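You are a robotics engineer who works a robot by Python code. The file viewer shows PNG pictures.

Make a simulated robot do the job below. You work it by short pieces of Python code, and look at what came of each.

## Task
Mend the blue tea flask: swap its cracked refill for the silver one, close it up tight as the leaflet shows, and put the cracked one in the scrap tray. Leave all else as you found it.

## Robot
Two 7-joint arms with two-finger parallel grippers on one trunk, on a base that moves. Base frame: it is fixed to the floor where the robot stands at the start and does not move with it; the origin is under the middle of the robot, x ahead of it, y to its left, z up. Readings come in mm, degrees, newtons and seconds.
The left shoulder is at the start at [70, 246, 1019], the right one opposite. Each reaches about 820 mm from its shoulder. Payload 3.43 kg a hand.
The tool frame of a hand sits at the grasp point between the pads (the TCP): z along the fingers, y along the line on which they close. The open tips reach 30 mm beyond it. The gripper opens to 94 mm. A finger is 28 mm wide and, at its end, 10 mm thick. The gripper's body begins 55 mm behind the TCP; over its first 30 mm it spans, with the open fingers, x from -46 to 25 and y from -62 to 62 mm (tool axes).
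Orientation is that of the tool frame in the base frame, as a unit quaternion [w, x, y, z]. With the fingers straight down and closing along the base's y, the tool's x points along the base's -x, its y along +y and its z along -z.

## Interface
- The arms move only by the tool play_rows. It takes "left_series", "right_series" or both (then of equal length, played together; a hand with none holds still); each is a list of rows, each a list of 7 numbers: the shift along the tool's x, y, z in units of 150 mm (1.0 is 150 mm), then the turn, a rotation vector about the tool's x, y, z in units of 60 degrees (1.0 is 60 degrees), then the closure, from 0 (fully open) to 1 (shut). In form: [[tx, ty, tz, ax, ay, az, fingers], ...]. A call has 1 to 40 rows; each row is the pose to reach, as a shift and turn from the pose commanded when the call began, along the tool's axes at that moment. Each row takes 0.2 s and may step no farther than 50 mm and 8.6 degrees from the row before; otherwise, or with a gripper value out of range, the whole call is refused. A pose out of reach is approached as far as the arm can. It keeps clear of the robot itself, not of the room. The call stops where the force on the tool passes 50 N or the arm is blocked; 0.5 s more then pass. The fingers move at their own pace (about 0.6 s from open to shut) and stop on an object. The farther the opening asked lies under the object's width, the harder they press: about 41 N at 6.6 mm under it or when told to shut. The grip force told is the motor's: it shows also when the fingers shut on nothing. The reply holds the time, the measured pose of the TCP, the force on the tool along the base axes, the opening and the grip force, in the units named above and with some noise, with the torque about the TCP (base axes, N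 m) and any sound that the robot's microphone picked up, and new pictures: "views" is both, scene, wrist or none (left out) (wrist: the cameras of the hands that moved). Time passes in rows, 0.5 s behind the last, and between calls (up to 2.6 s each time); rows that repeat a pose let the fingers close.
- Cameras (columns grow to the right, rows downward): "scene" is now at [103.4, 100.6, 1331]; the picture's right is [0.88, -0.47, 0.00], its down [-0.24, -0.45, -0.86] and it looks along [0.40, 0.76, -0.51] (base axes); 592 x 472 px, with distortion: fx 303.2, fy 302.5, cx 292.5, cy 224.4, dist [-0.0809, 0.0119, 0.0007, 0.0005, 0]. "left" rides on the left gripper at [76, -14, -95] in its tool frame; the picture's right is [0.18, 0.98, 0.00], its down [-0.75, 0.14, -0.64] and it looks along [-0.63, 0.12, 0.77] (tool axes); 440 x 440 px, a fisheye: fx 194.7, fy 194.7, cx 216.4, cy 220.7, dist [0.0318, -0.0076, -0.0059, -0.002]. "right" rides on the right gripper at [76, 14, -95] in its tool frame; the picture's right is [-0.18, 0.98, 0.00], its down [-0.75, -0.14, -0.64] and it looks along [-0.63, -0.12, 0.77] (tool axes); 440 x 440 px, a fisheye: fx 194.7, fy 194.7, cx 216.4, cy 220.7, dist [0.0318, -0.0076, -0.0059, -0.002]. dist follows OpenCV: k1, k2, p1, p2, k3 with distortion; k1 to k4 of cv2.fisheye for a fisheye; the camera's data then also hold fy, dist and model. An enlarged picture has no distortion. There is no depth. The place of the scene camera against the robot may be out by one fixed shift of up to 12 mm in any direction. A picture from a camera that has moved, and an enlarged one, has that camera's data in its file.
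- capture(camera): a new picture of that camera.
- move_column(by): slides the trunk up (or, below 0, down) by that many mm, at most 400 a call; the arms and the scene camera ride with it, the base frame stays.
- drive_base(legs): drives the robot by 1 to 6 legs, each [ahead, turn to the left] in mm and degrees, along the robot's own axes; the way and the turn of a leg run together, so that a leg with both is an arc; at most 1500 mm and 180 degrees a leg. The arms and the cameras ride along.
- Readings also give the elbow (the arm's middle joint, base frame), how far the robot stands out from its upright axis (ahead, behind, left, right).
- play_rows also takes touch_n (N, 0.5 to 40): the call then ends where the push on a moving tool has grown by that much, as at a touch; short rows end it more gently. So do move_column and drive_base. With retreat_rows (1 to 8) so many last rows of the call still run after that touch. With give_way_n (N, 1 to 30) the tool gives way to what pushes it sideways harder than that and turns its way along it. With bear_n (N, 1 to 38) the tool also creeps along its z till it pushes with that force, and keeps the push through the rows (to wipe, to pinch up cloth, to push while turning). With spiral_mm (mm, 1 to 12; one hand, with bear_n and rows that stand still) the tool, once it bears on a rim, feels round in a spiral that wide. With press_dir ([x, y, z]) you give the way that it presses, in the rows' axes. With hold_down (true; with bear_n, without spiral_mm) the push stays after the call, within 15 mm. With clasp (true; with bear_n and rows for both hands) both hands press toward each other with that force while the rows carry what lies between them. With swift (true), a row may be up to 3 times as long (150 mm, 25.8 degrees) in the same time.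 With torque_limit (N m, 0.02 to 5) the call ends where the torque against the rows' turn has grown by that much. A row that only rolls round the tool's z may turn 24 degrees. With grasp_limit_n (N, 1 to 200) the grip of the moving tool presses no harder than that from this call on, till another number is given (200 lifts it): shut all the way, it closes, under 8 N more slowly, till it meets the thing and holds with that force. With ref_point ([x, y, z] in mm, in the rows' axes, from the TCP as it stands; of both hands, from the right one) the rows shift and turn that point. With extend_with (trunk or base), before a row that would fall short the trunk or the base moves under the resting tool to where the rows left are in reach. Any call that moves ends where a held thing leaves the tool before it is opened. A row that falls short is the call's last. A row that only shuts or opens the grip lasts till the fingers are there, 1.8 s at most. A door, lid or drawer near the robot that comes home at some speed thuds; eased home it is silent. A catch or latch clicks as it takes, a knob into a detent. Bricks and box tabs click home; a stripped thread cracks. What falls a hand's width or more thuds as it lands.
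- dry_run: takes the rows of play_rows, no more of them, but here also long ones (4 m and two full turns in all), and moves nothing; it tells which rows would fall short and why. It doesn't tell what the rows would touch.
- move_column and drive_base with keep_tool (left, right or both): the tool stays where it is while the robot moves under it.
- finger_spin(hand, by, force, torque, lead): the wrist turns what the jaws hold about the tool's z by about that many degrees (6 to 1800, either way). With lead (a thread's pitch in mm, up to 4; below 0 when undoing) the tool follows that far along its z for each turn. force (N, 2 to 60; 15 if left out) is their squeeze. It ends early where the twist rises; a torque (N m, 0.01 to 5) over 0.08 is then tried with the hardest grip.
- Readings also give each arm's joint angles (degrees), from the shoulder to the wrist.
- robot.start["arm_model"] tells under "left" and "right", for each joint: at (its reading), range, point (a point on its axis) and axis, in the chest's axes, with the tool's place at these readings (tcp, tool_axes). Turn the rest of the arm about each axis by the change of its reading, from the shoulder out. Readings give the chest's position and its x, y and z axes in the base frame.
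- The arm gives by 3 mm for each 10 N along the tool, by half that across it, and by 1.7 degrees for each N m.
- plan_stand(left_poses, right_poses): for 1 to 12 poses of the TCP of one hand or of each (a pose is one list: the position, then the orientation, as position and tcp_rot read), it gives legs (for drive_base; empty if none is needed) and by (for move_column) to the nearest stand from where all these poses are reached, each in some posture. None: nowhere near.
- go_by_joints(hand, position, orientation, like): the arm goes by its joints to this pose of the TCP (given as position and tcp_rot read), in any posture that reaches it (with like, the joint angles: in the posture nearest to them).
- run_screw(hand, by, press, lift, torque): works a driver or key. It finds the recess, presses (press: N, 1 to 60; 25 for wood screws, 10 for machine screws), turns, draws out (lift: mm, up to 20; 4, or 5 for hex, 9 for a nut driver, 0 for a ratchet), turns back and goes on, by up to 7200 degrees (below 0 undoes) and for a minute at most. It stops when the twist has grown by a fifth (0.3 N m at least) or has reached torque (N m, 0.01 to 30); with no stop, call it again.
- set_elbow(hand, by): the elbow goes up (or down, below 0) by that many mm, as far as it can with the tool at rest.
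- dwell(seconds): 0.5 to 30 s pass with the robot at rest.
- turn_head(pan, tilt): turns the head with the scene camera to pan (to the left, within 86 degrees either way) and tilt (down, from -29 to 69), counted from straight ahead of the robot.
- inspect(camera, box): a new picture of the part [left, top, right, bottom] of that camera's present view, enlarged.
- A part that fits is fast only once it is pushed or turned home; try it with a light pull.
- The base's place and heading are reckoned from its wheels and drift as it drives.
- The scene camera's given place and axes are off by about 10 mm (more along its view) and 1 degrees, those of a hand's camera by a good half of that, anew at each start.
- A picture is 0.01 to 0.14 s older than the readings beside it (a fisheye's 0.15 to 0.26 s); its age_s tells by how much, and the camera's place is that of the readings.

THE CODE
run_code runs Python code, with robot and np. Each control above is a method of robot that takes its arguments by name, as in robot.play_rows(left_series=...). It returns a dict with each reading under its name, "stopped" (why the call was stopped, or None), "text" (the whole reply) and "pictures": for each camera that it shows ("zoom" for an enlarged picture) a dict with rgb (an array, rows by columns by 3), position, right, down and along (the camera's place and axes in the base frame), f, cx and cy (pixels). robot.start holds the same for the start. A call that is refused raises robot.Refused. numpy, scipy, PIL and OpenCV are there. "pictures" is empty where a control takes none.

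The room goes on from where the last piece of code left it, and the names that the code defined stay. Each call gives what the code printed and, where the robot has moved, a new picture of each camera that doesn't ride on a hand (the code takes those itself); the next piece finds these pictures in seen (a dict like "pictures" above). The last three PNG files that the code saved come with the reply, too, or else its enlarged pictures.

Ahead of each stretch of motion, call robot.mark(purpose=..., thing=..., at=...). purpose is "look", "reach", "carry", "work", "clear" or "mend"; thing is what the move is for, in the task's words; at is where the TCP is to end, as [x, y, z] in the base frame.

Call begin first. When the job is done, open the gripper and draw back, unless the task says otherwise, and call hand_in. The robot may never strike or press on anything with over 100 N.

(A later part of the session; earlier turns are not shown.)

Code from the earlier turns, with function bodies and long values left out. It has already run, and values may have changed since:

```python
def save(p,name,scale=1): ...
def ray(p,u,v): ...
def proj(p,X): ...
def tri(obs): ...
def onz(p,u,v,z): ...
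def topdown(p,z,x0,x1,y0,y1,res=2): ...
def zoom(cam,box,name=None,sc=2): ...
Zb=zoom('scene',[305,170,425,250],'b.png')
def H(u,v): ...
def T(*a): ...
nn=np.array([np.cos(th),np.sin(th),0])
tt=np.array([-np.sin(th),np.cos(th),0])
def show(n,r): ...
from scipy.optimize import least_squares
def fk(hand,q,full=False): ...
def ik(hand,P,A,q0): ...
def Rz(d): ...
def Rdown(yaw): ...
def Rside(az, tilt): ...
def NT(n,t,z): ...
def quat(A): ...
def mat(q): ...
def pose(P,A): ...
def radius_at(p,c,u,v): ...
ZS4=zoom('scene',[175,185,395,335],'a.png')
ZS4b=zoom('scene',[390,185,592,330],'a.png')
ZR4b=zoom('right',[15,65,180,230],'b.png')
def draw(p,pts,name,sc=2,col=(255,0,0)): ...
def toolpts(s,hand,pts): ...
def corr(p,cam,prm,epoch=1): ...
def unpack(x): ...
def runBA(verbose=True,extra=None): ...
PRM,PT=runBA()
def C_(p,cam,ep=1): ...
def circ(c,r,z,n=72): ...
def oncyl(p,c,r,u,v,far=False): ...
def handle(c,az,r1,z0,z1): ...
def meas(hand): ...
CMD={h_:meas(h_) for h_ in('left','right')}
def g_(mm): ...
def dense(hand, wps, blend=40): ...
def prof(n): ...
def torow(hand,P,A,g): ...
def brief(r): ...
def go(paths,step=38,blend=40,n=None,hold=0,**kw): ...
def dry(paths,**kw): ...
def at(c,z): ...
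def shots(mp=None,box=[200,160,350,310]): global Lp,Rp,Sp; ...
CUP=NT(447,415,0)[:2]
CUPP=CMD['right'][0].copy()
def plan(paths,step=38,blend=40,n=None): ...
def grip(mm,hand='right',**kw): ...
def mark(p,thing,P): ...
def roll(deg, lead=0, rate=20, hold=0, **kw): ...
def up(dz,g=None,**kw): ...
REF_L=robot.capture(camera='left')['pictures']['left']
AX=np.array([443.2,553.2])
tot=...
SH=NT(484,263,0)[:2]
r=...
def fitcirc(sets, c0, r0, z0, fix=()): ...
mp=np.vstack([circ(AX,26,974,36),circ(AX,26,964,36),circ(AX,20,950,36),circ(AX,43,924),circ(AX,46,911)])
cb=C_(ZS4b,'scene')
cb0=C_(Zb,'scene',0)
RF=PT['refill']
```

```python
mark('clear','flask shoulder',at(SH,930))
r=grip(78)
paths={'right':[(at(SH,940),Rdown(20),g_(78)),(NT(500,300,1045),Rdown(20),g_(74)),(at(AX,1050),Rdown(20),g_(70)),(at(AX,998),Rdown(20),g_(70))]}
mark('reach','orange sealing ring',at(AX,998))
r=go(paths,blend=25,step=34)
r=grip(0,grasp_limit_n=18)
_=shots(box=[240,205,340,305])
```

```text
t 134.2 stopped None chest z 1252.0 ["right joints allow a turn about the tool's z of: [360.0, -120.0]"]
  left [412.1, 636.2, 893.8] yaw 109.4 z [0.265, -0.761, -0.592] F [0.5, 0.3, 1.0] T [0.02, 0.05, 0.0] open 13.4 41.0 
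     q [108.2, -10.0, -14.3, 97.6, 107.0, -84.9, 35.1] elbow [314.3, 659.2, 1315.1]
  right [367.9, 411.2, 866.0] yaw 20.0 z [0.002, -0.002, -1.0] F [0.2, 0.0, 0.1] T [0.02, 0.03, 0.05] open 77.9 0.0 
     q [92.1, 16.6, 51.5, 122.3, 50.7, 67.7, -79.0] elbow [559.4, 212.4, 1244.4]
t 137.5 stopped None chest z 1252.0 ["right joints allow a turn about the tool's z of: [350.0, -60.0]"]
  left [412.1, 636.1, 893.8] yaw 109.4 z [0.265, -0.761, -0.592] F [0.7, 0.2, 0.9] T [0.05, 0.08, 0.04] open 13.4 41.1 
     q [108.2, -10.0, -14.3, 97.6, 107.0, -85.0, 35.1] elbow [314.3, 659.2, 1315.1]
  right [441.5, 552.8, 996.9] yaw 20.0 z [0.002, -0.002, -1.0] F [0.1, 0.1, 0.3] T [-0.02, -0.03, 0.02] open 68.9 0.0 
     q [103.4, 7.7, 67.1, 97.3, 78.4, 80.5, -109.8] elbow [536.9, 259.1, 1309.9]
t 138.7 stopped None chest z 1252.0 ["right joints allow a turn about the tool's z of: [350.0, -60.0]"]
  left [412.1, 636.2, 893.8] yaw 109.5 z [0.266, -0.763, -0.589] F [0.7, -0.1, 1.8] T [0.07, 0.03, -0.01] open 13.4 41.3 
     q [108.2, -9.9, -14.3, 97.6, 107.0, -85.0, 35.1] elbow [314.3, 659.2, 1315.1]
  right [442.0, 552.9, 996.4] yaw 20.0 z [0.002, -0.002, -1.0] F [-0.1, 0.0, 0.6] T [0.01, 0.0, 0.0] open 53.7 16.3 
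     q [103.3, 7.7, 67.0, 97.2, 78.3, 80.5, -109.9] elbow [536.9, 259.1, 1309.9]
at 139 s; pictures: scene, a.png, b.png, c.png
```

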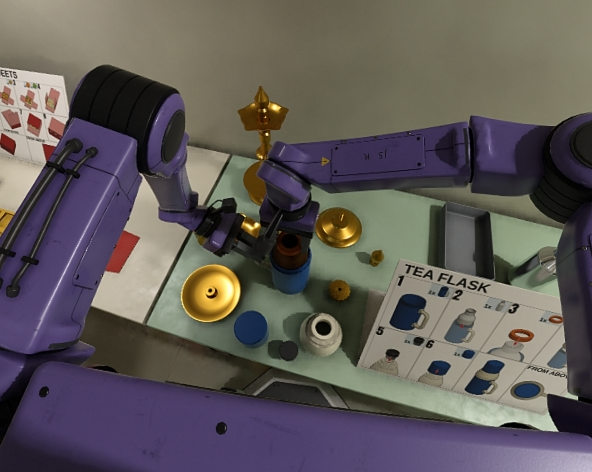

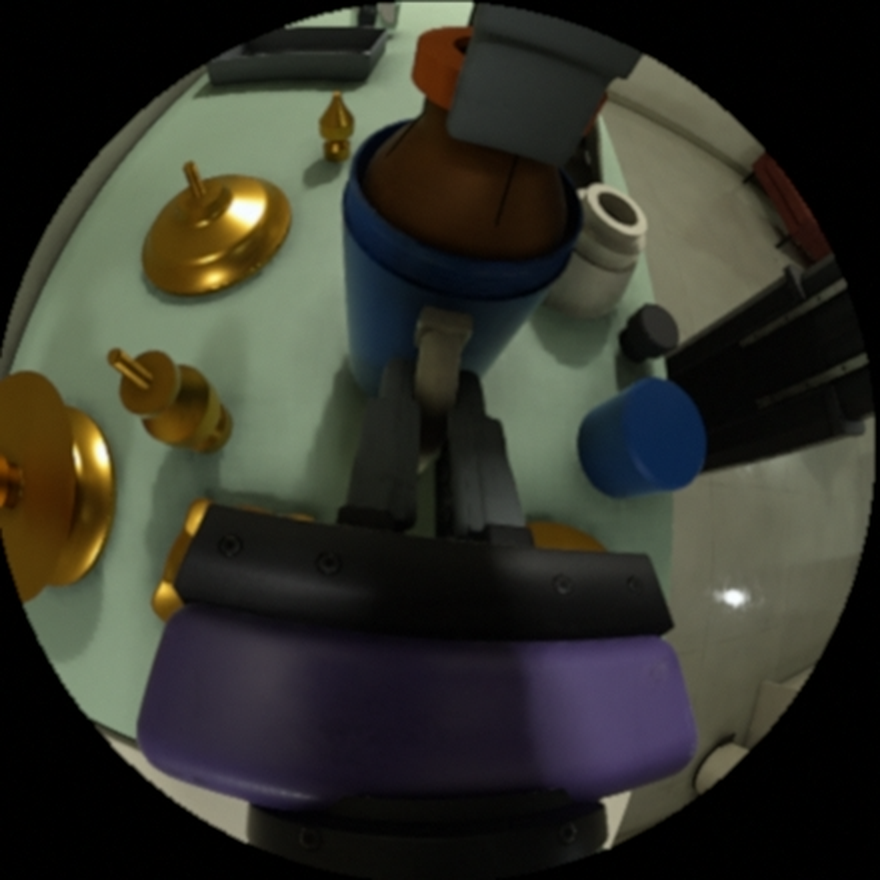

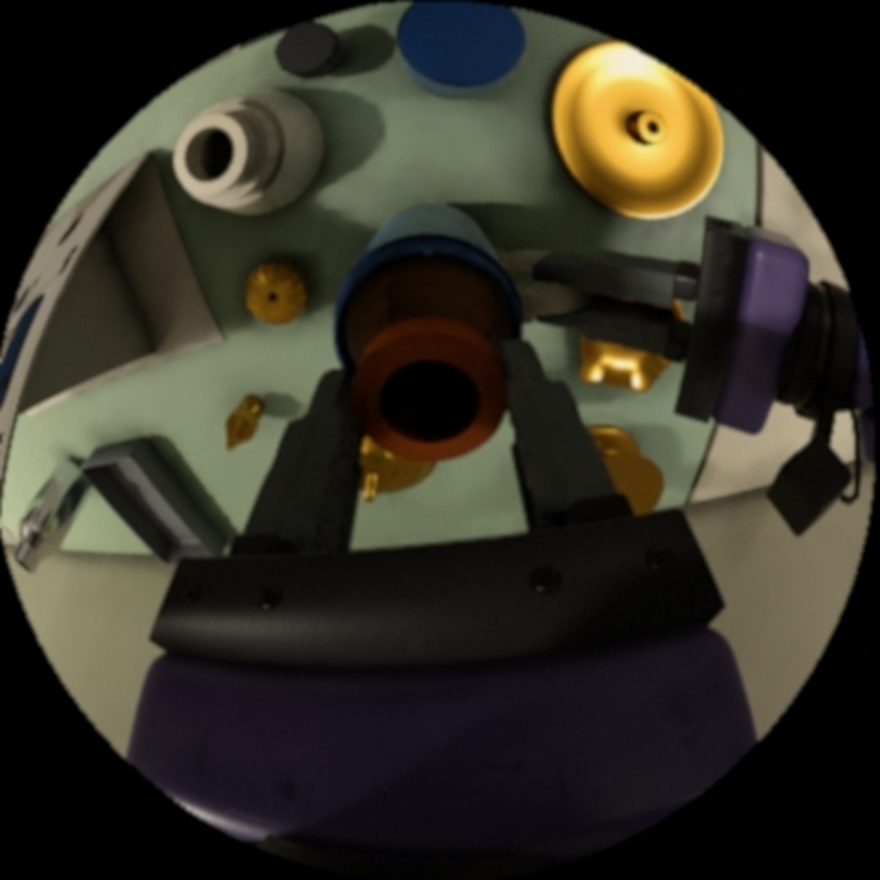

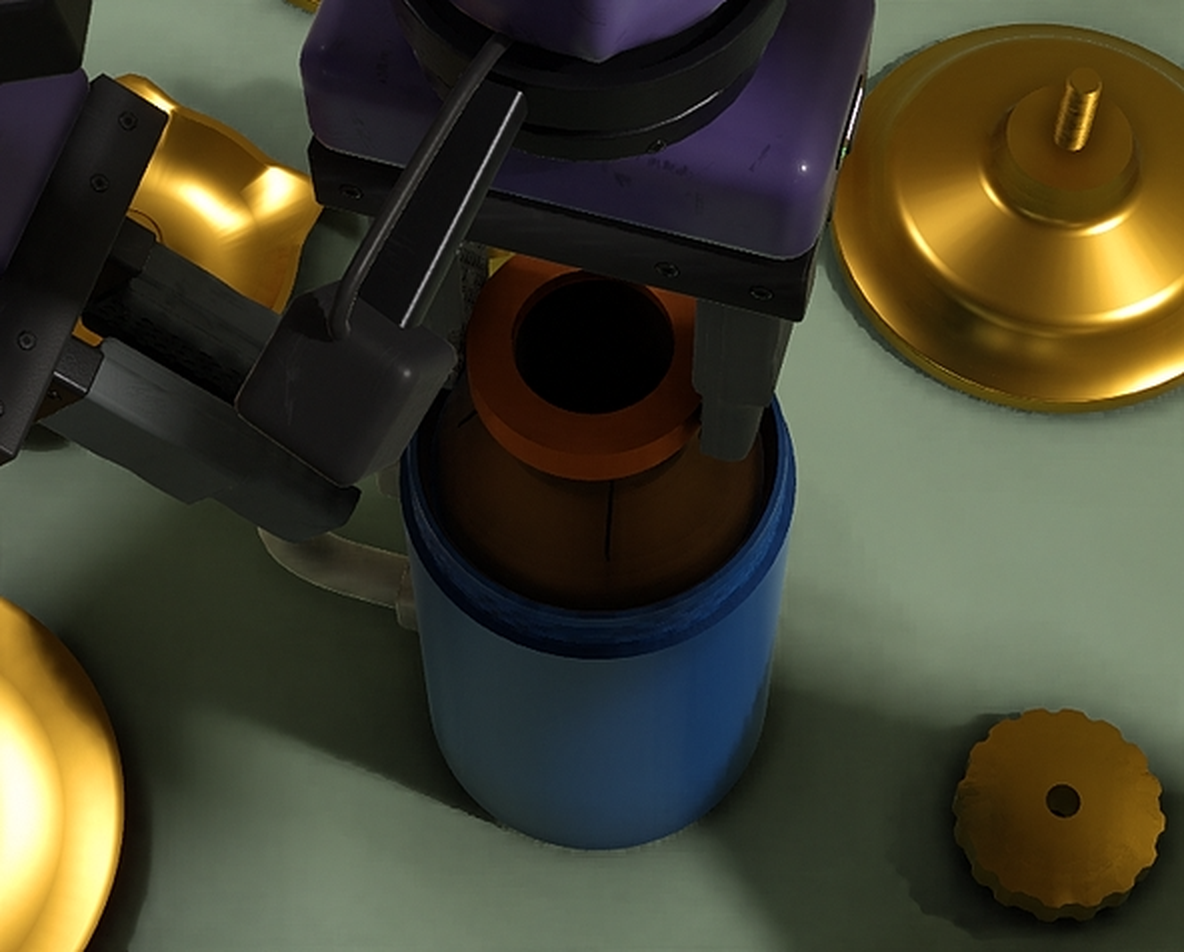

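```python
REF_Lringgrip=Lp; REF_Rringgrip=Rp; RINGSEAT=meas('right')[0]
mark('carry','orange sealing ring',at(CUP,866))
r=up(14,step=5)
_=shots(box=[240,205,340,305])
```

```text
t 140.1 stopped None chest z 1252.0 ["right joints allow a turn about the tool's z of: [340.0, -60.0]"]
  left [412.1, 636.2, 893.8] yaw 109.5 z [0.267, -0.762, -0.59] F [-0.8, 0.8, 1.6] T [0.08, -0.09, 0.05] open 13.4 41.3 
     q [108.2, -9.9, -14.3, 97.6, 107.0, -85.0, 35.1] elbow [314.3, 659.2, 1315.1]
  right [441.2, 553.3, 1011.8] yaw 20.0 z [0.002, -0.002, -1.0] F [-0.2, 0.1, -0.5] T [0.0, -0.01, 0.0] open 53.7 15.8 
     q [104.8, 8.1, 68.1, 97.7, 79.3, 81.9, -110.6] elbow [536.5, 252.4, 1314.7]
at 140 s; pictures: scene, a.png, b.png, c.png
```

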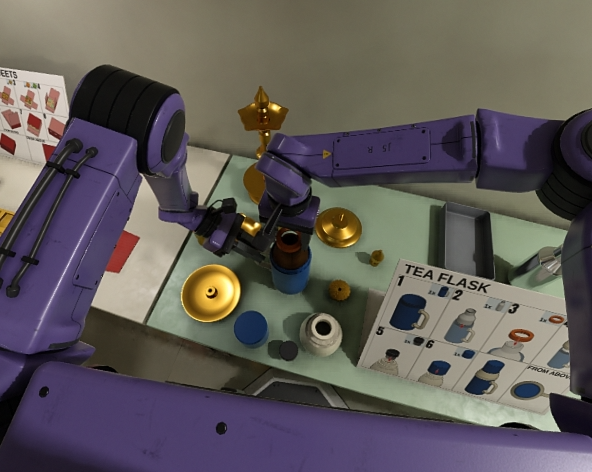

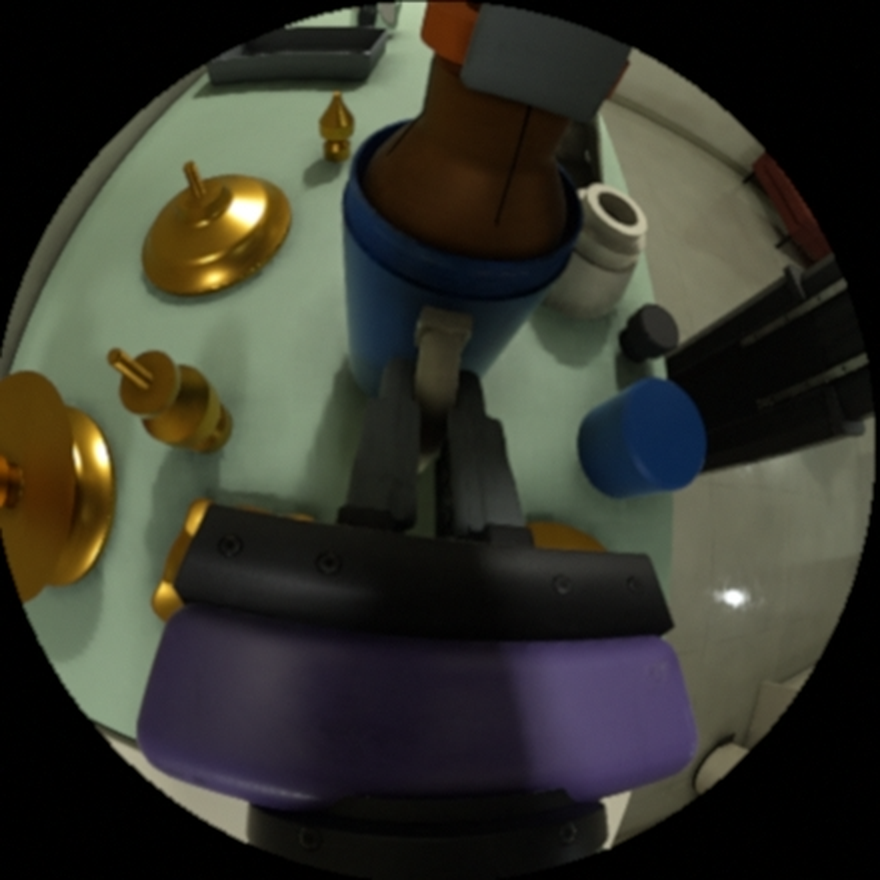

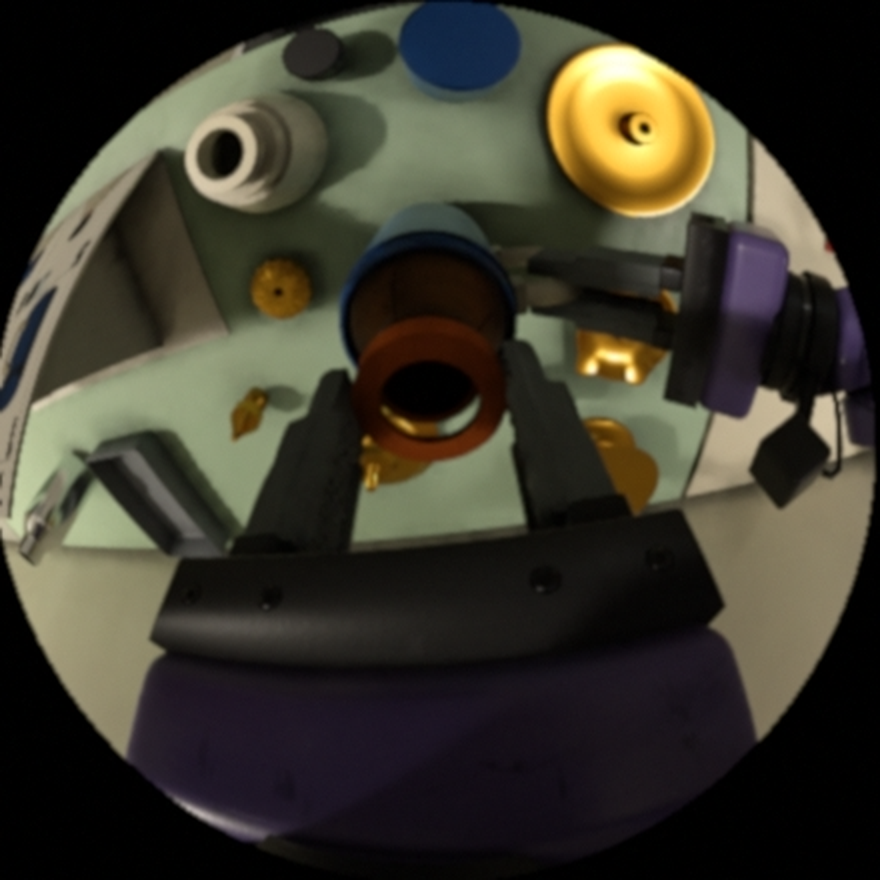

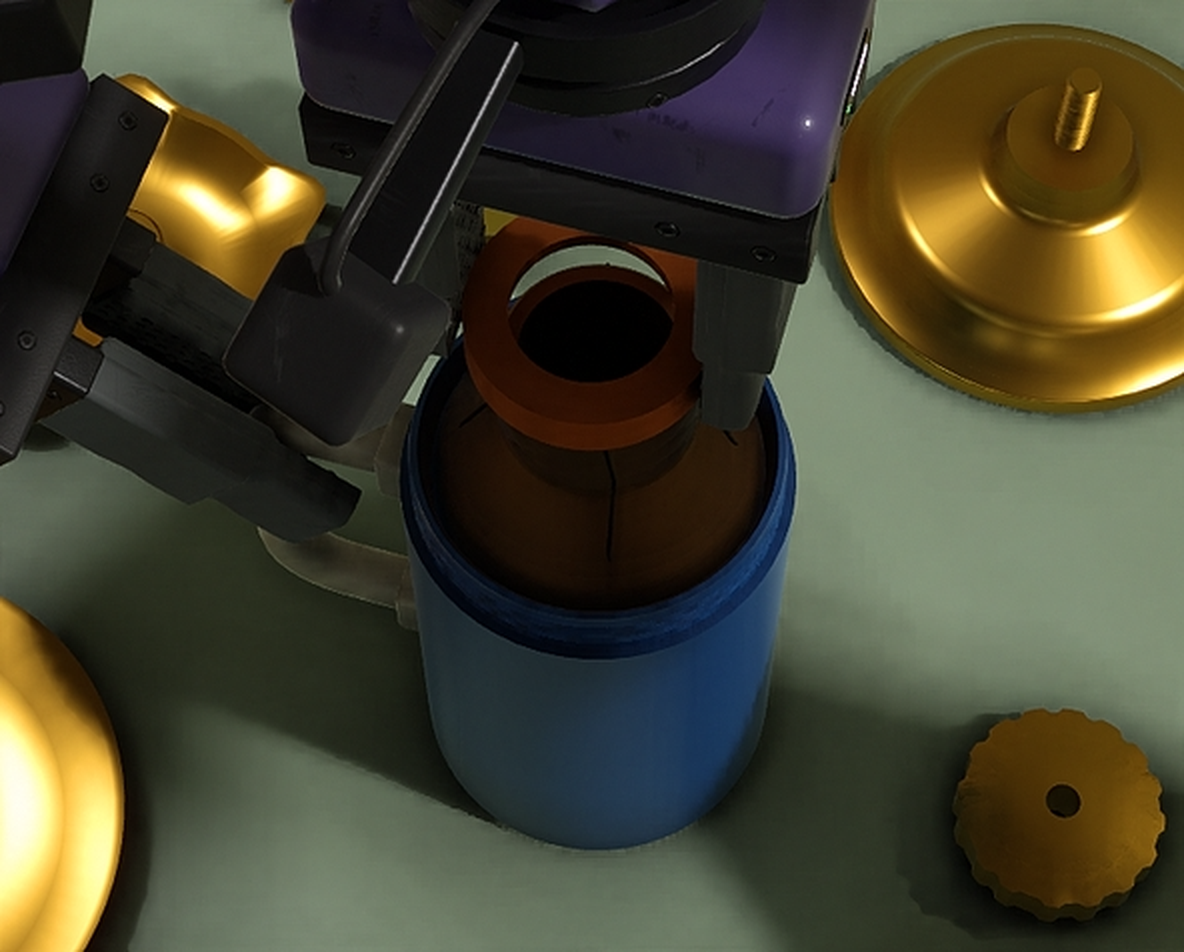

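```python
CUP=CUPP[:2]
paths={'right':[(at(AX,1032),Rdown(20),1),(NT(475,385,1020),Rdown(20),1),(at(CUP,930),Rdown(20),1),(at(CUP,875),Rdown(20),1)]}
r=go(paths,blend=30,step=34)
if not r['stopped']:
    r=go({'right':[(at(CUP,858),Rdown(20),1)]},step=2.5,touch_n=2.5)
_=shots(box=[200,250,320,370])
```

```text
t 142.9 stopped None chest z 1252.9 ["right joints allow a turn about the tool's z of: [320.0, -90.0]"]
  left [412.1, 636.2, 893.8] yaw 109.5 z [0.267, -0.762, -0.59] F [0.6, -0.6, 1.1] T [0.01, 0.07, 0.03] open 13.4 40.9 
     q [108.1, -9.9, -14.3, 97.5, 107.1, -84.9, 35.1] elbow [314.3, 659.2, 1315.1]
  right [278.6, 541.7, 872.8] yaw 20.0 z [0.002, -0.002, -1.0] F [0.7, -0.7, -0.1] T [0.01, 0.0, -0.01] open 53.7 15.7 
     q [88.8, -12.0, 59.6, 98.6, 64.0, 71.3, -78.8] elbow [482.4, 336.1, 1232.4]
t 144.6 stopped stopped in row 6 (right hand): the force on the tool changed by as much as was asked; the commanded pose now lies on the row's line, as far along as the tool got chest z 1252.8 ["right joints allow a turn about the tool's z of: [320.0, -90.0]", "stopped in row 6 (right hand): the force on the tool changed by as much as was asked; the commanded pose now lies on the row's line, as far along as the tool got"]
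  left [412.1, 636.0, 893.8] yaw 109.5 z [0.267, -0.762, -0.59] F [-0.7, 0.4, 0.9] T [0.08, 0.03, -0.03] open 13.4 40.4 
     q [108.1, -9.9, -14.3, 97.5, 107.1, -84.9, 35.1] elbow [314.3, 659.2, 1315.1]
  right [277.3, 541.6, 867.8] yaw 20.0 z [0.002, -0.002, -1.0] F [-0.3, 0.0, 0.2] T [0.0, 0.06, 0.01] open 53.7 16.0 
     q [88.1, -12.3, 59.0, 97.8, 63.7, 70.8, -78.8] elbow [483.1, 338.2, 1230.4]
at 145 s; pictures: scene, a.png, b.png, c.png
```

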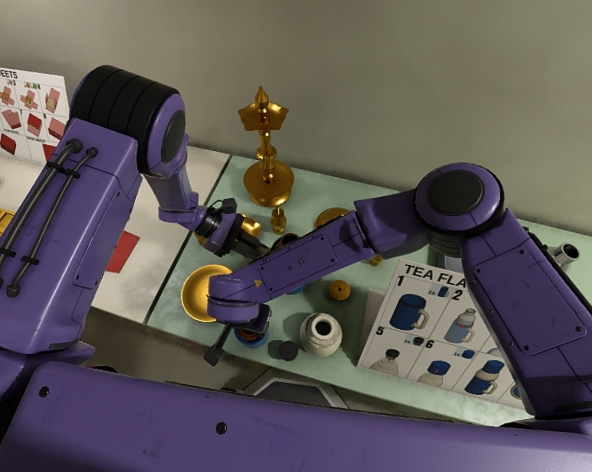

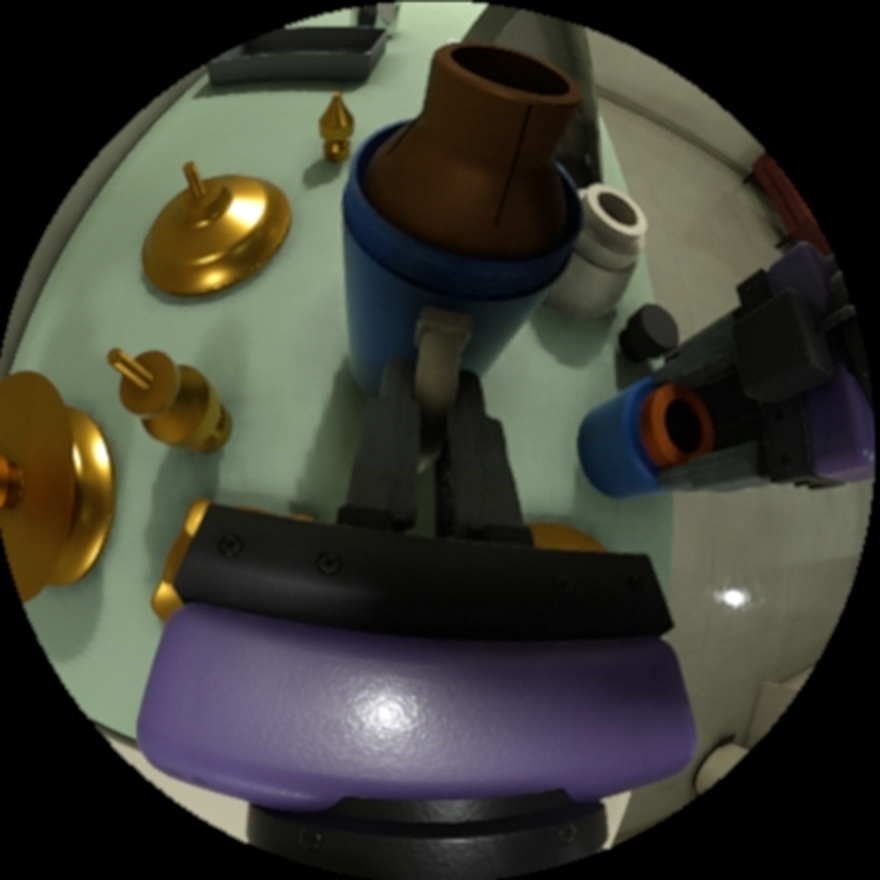

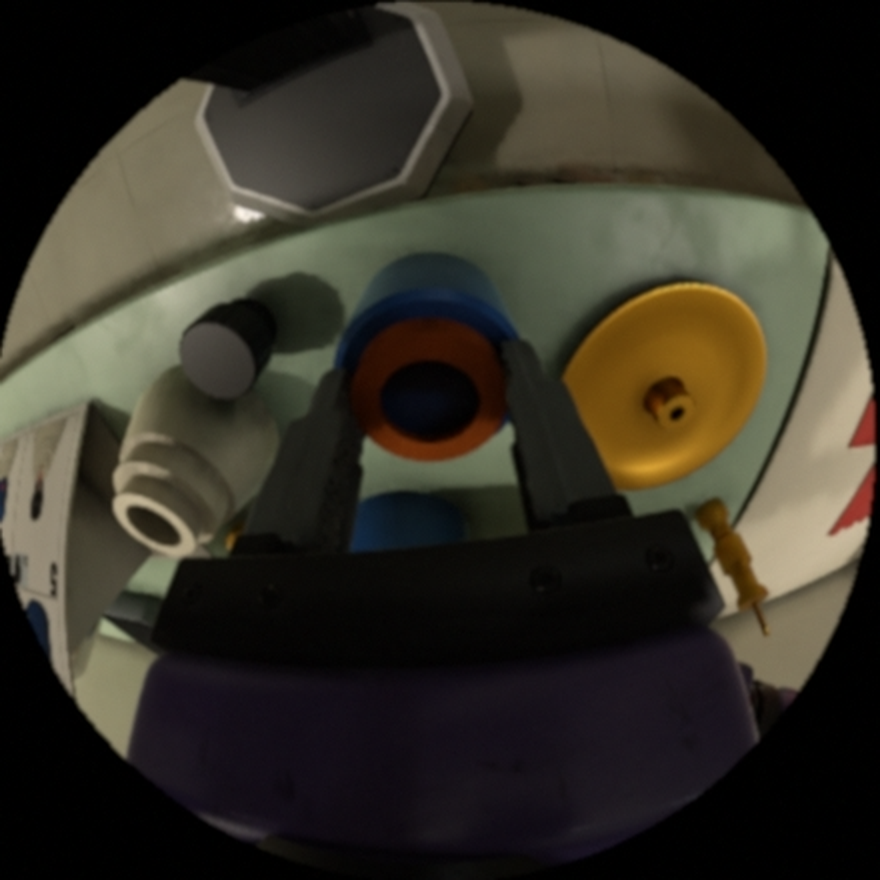

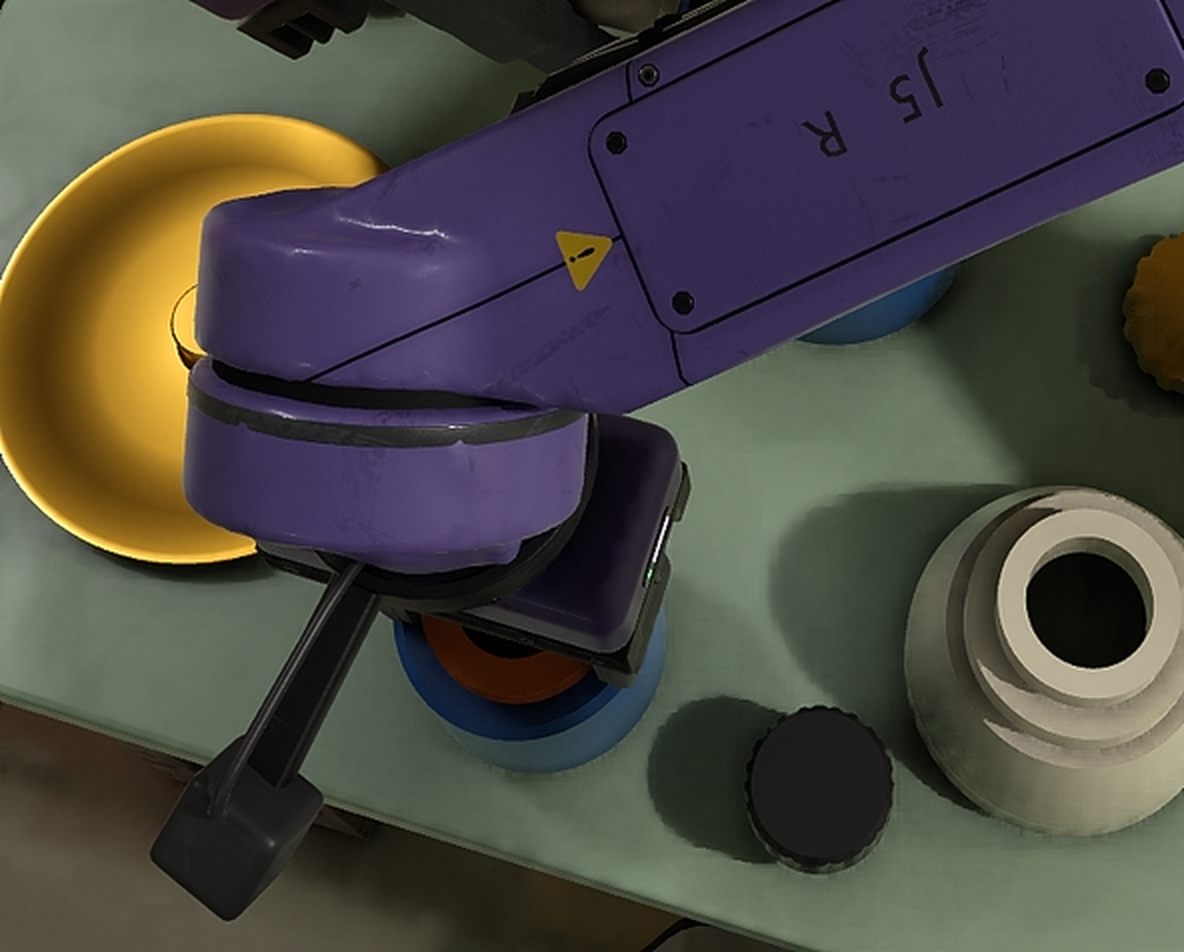

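```python
RINGP=CMD['right'][0].copy(); REF_Lold=Lp
print('old top',fitcirc([(Lp,[(436,55),(579,95),(480,43),(540,102),(490,90),(545,63)])],AX,22,972,fix=(2,)))
X=T((C_(ZS4,'scene'),1103,416),(C_(REF_L,'left'),337,93))[0]; print('finial',X,X@nn,X@tt)
mark('clear','orange sealing ring',at(CUP,910))
r=up(1,g_(68),n=1,hold=2)
paths={'right':[(at(CUP,920),Rdown(20),g_(68)),(NT(475,385,1030),Rdown(20),g_(62)),(at(AX,1040),Rdown(20),g_(60)),(at(AX,984),Rdown(20),g_(60))]}
mark('reach','cracked refill',at(AX,984))
r=go(paths,blend=25,step=34)
r=grip(0,grasp_limit_n=18)
_=shots(box=[200,205,340,365])
```

```text
old top (array([445.6, 546.9,  22. , 969.6]), np.float64(0.31))
finial [608.1 399.5 849.1] 707.4284276694882 169.87612979238367
t 145.2 stopped None chest z 1252.9 ["right joints allow a turn about the tool's z of: [320.0, -90.0]"]
  left [412.1, 636.1, 893.8] yaw 109.3 z [0.265, -0.763, -0.589] F [-0.8, 0.0, 0.5] T [0.08, -0.02, 0.06] open 13.4 41.2 
     q [108.1, -9.9, -14.3, 97.5, 107.0, -85.0, 35.1] elbow [314.3, 659.2, 1315.1]
  right [278.3, 542.2, 870.2] yaw 20.0 z [0.002, 0.0, -1.0] F [0.1, 0.2, 0.0] T [0.01, 0.03, 0.02] open 67.7 0.0 
     q [88.2, -12.2, 59.1, 98.1, 63.7, 70.9, -78.6] elbow [482.0, 337.6, 1229.4]
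t 148.2 stopped None chest z 1252.9 ["right joints allow a turn about the tool's z of: [350.0, -60.0]"]
  left [412.1, 636.1, 893.8] yaw 109.3 z [0.265, -0.763, -0.589] F [0.4, -0.2, 0.4] T [0.03, 0.06, -0.04] open 13.4 41.5 
     q [108.1, -9.9, -14.3, 97.5, 107.0, -85.0, 35.1] elbow [314.3, 659.2, 1315.1]
  right [443.1, 553.6, 984.2] yaw 20.0 z [0.002, 0.0, -1.0] F [-0.5, 0.0, 0.4] T [0.01, 0.02, 0.01] open 61.5 0.1 
     q [101.5, 7.8, 66.6, 97.0, 76.8, 79.4, -109.1] elbow [541.5, 256.6, 1299.5]
t 149.8 stopped None chest z 1252.9 ["right joints allow a turn about the tool's z of: [350.0, -60.0]"]
  left [412.1, 636.2, 893.8] yaw 109.3 z [0.265, -0.763, -0.589] F [0.2, 0.9, 1.7] T [0.09, 0.0, 0.03] open 13.4 41.4 
     q [108.1, -9.9, -14.3, 97.5, 107.0, -85.0, 35.1] elbow [314.3, 659.2, 1315.1]
  right [442.4, 553.2, 984.2] yaw 20.0 z [0.002, 0.0, -1.0] F [0.2, -0.9, 0.5] T [0.02, 0.02, 0.01] open 43.6 16.4 
     q [101.5, 7.8, 66.6, 96.8, 76.9, 79.5, -109.3] elbow [541.5, 256.6, 1299.5]
at 150 s; pictures: scene, a.png, b.png, c.png
```

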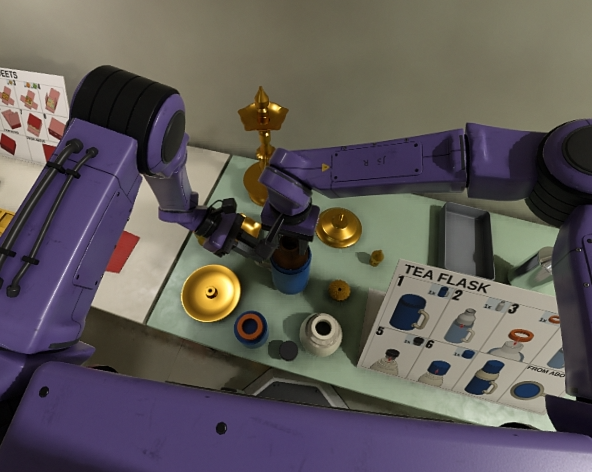

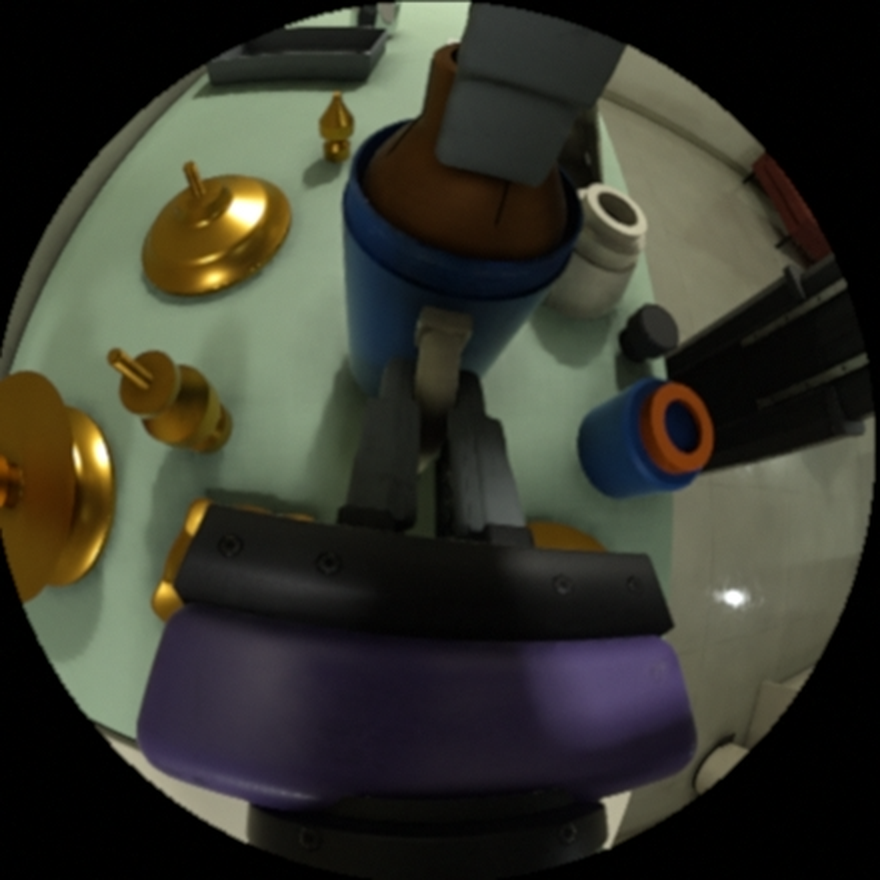

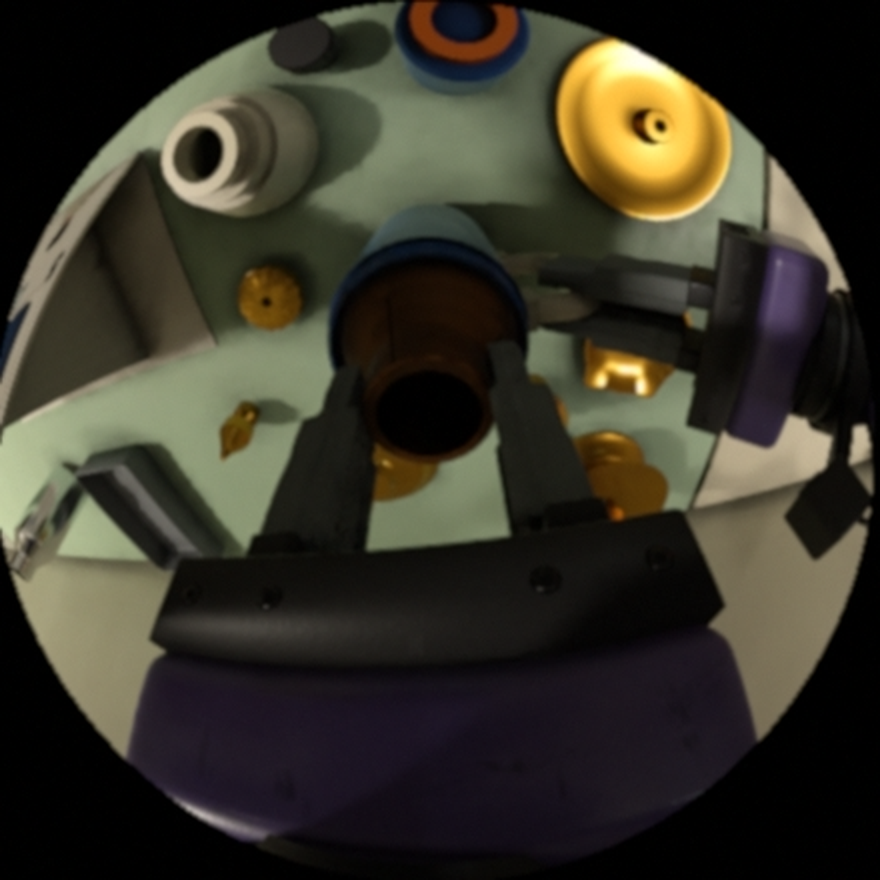

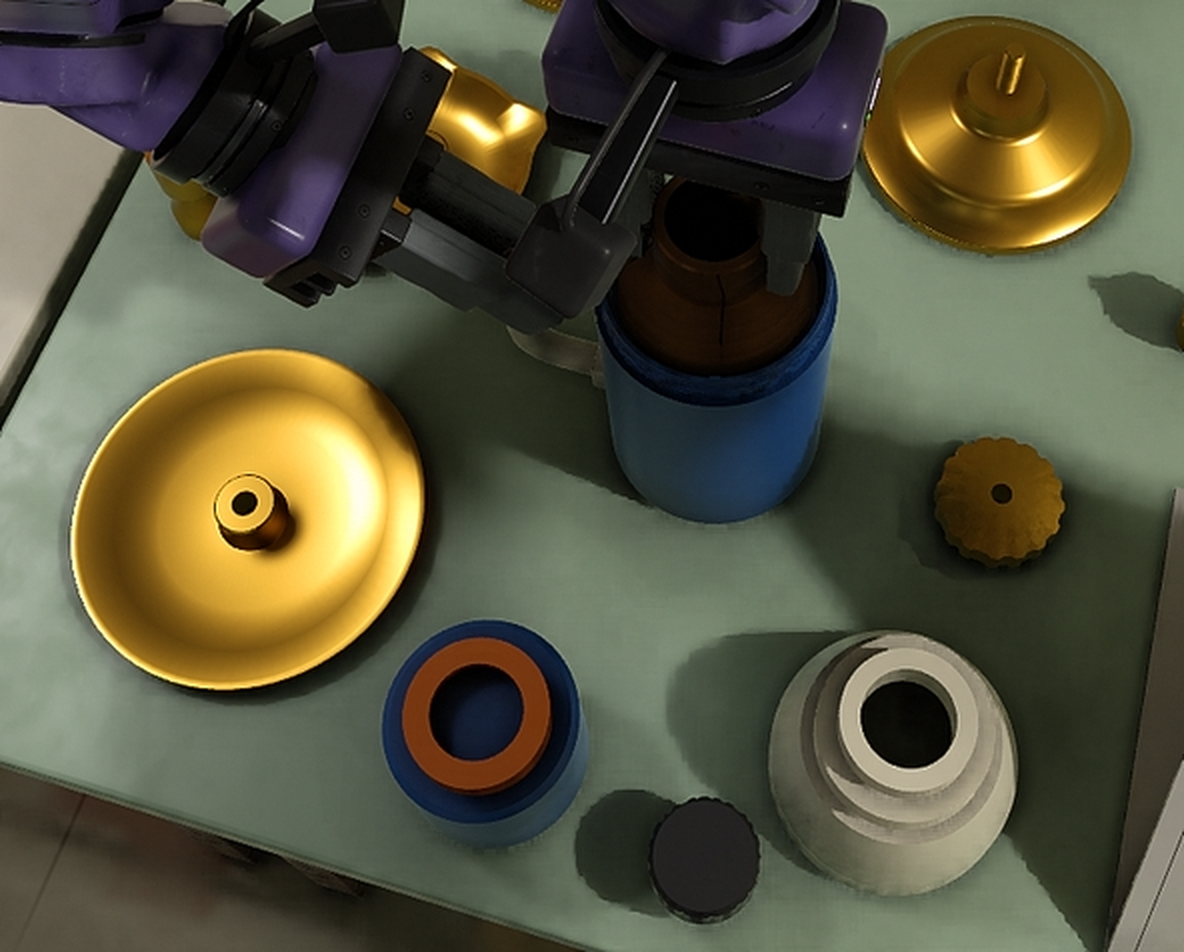

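```python
REF_Rold=Rp
OLD=NT(790,75,0)[:2]
mark('carry','cracked refill, out of the flask and aside until the flask is closed',at(OLD,970))
r=go({'right':[(at(AX,1135),Rdown(20),1)]},step=18)
_=shots(box=[230,180,350,300])
REF_Lhi,REF_Rhi,REF_Shi=Lp,Rp,Sp; HIP=meas('right')
```

```text
t 152.4 stopped None chest z 1252.8 ["right joints allow a turn about the tool's z of: [290.0, -50.0]"]
  left [412.1, 636.2, 893.8] yaw 109.3 z [0.265, -0.763, -0.589] F [-0.4, 1.0, 2.0] T [0.03, 0.0, -0.02] open 13.4 41.7 
     q [108.1, -9.9, -14.3, 97.5, 107.0, -85.0, 35.1] elbow [314.3, 659.2, 1315.1]
  right [443.8, 551.8, 1134.6] yaw 20.0 z [0.002, 0.0, -1.0] F [0.2, -0.5, -2.3] T [0.01, -0.01, 0.0] open 43.6 16.1 
     q [116.4, 11.1, 76.0, 97.1, 86.5, 94.7, -119.7] elbow [522.4, 231.3, 1373.8]
at 152 s; pictures: scene, a.png, b.png, c.png
```

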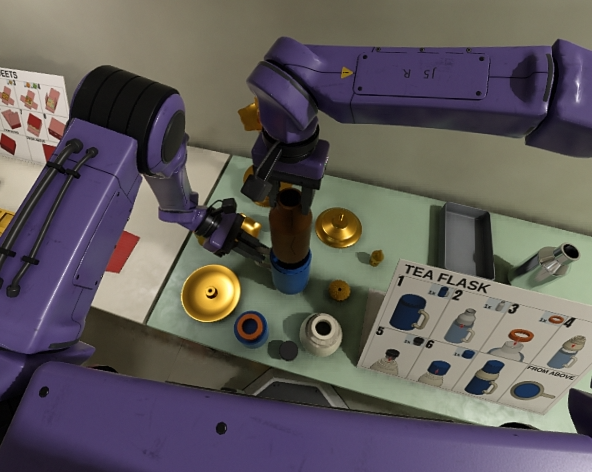

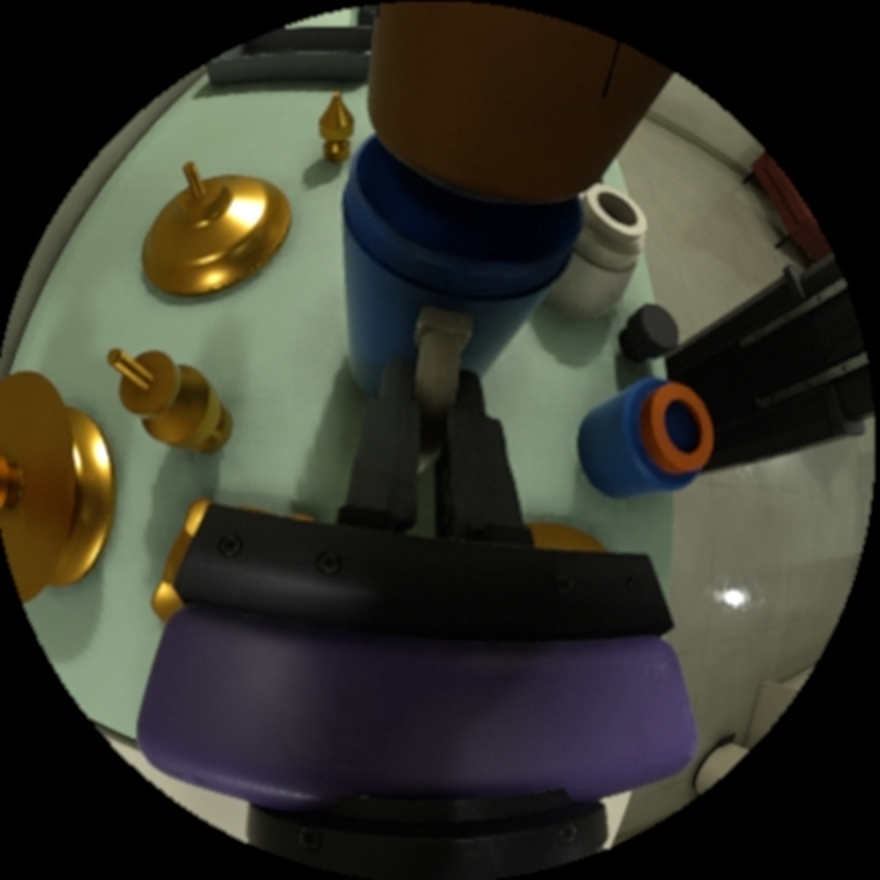

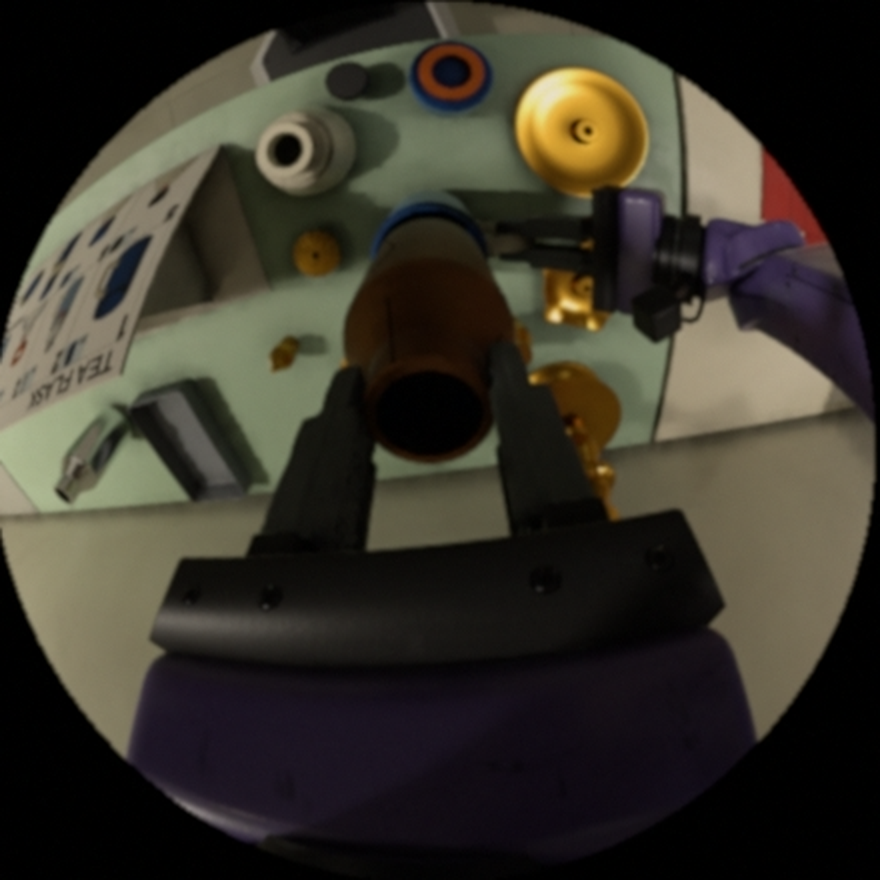

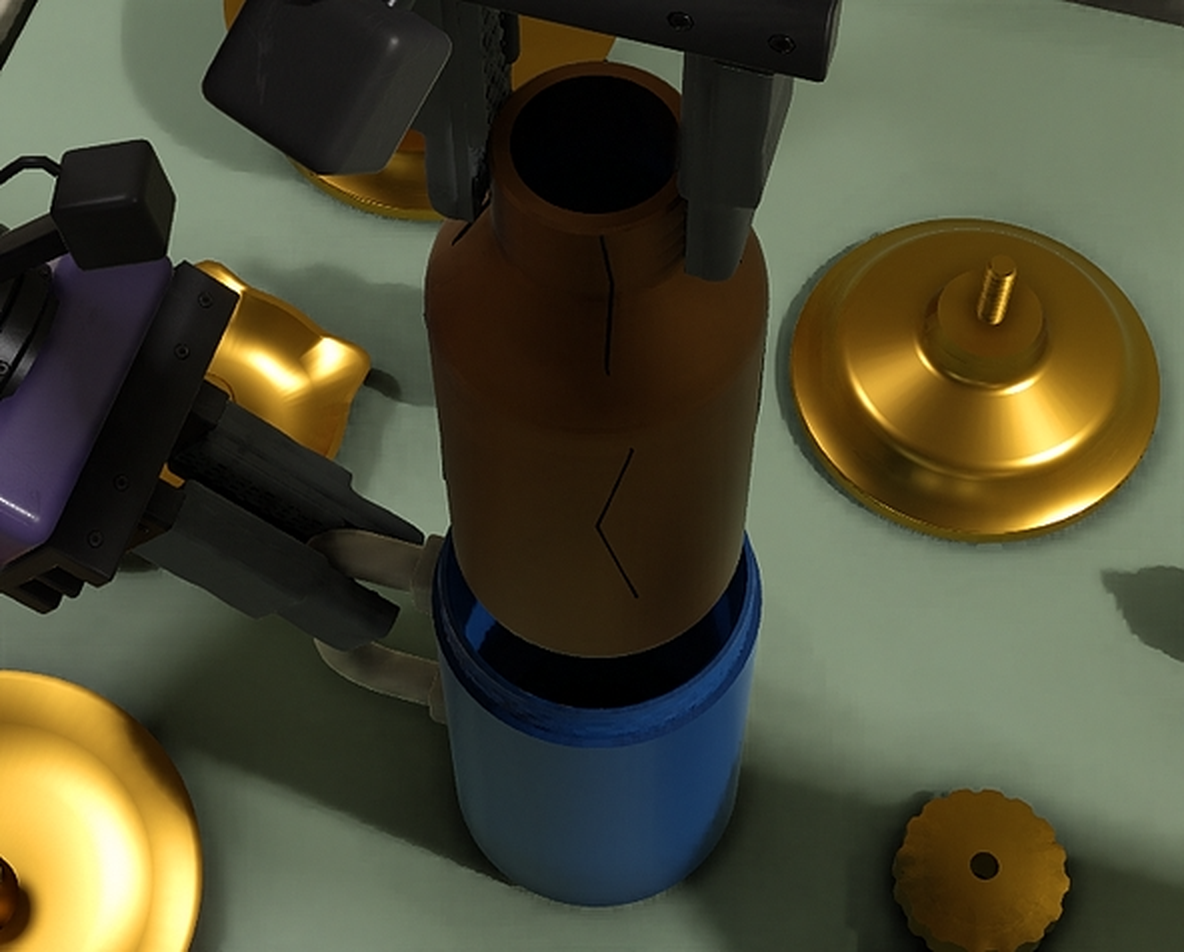

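```python
paths={'right':[(at(AX,1160),Rdown(20),1),(NT(740,250,1155),Rdown(3),1),(at(OLD,1115),Rdown(-15),1),(at(OLD,981),Rdown(-15),1)]}
r=dry(paths,blend=45,step=32)
if 'every row is in reach' in r['text']:
    r=go(paths,blend=45,step=32)
    if not r['stopped']:
        r=go({'right':[(at(OLD,958),Rdown(-15),1)]},step=2.5,touch_n=3.5)
mp=np.vstack([circ([790.9,47.1],22,957,36),circ([790.9,47.1],39,777,36)])
_=shots(mp,box=[370,170,590,330])
```

```text
[19]
every row is in reach
t 156.5 stopped None chest z 1252.9 ["right joints allow a turn about the tool's z of: [300.0, -50.0]"]
  left [412.3, 636.0, 893.8] yaw 109.3 z [0.265, -0.763, -0.589] F [-0.7, -0.2, 0.7] T [-0.01, -0.02, -0.02] open 13.4 41.4 
     q [108.1, -9.9, -14.3, 97.5, 107.0, -85.0, 35.1] elbow [314.3, 659.2, 1315.1]
  right [718.7, 339.2, 981.0] yaw -14.8 z [-0.004, 0.001, -1.0] F [-0.4, -0.7, -2.1] T [0.0, 0.01, -0.03] open 43.6 16.2 
     q [104.4, 45.7, 56.8, 87.8, 79.0, 80.4, -122.7] elbow [562.5, 65.9, 1289.8]
t 158.2 stopped stopped in row 6 (right hand): the force on the tool changed by as much as was asked; the commanded pose now lies on the row's line, as far along as the tool got chest z 1252.8 ["right joints allow a turn about the tool's z of: [300.0, -50.0]", "stopped in row 6 (right hand): the force on the tool changed by as much as was asked; the commanded pose now lies on the row's line, as far along as the tool got"]
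  left [412.1, 636.0, 893.8] yaw 109.4 z [0.264, -0.764, -0.589] F [-0.6, -0.8, 1.1] T [-0.01, 0.0, -0.05] open 13.4 41.1 
     q [108.1, -9.9, -14.3, 97.4, 107.0, -85.0, 35.1] elbow [314.3, 659.2, 1315.1]
  right [718.5, 338.6, 975.6] yaw -14.9 z [-0.002, -0.002, -1.0] F [0.1, -0.5, -3.1] T [0.02, -0.03, -0.02] open 43.6 15.8 
     q [103.7, 45.4, 56.6, 87.5, 78.8, 79.7, -122.2] elbow [563.1, 68.7, 1287.2]
at 158 s; pictures: scene, a.png, b.png, c.png
```

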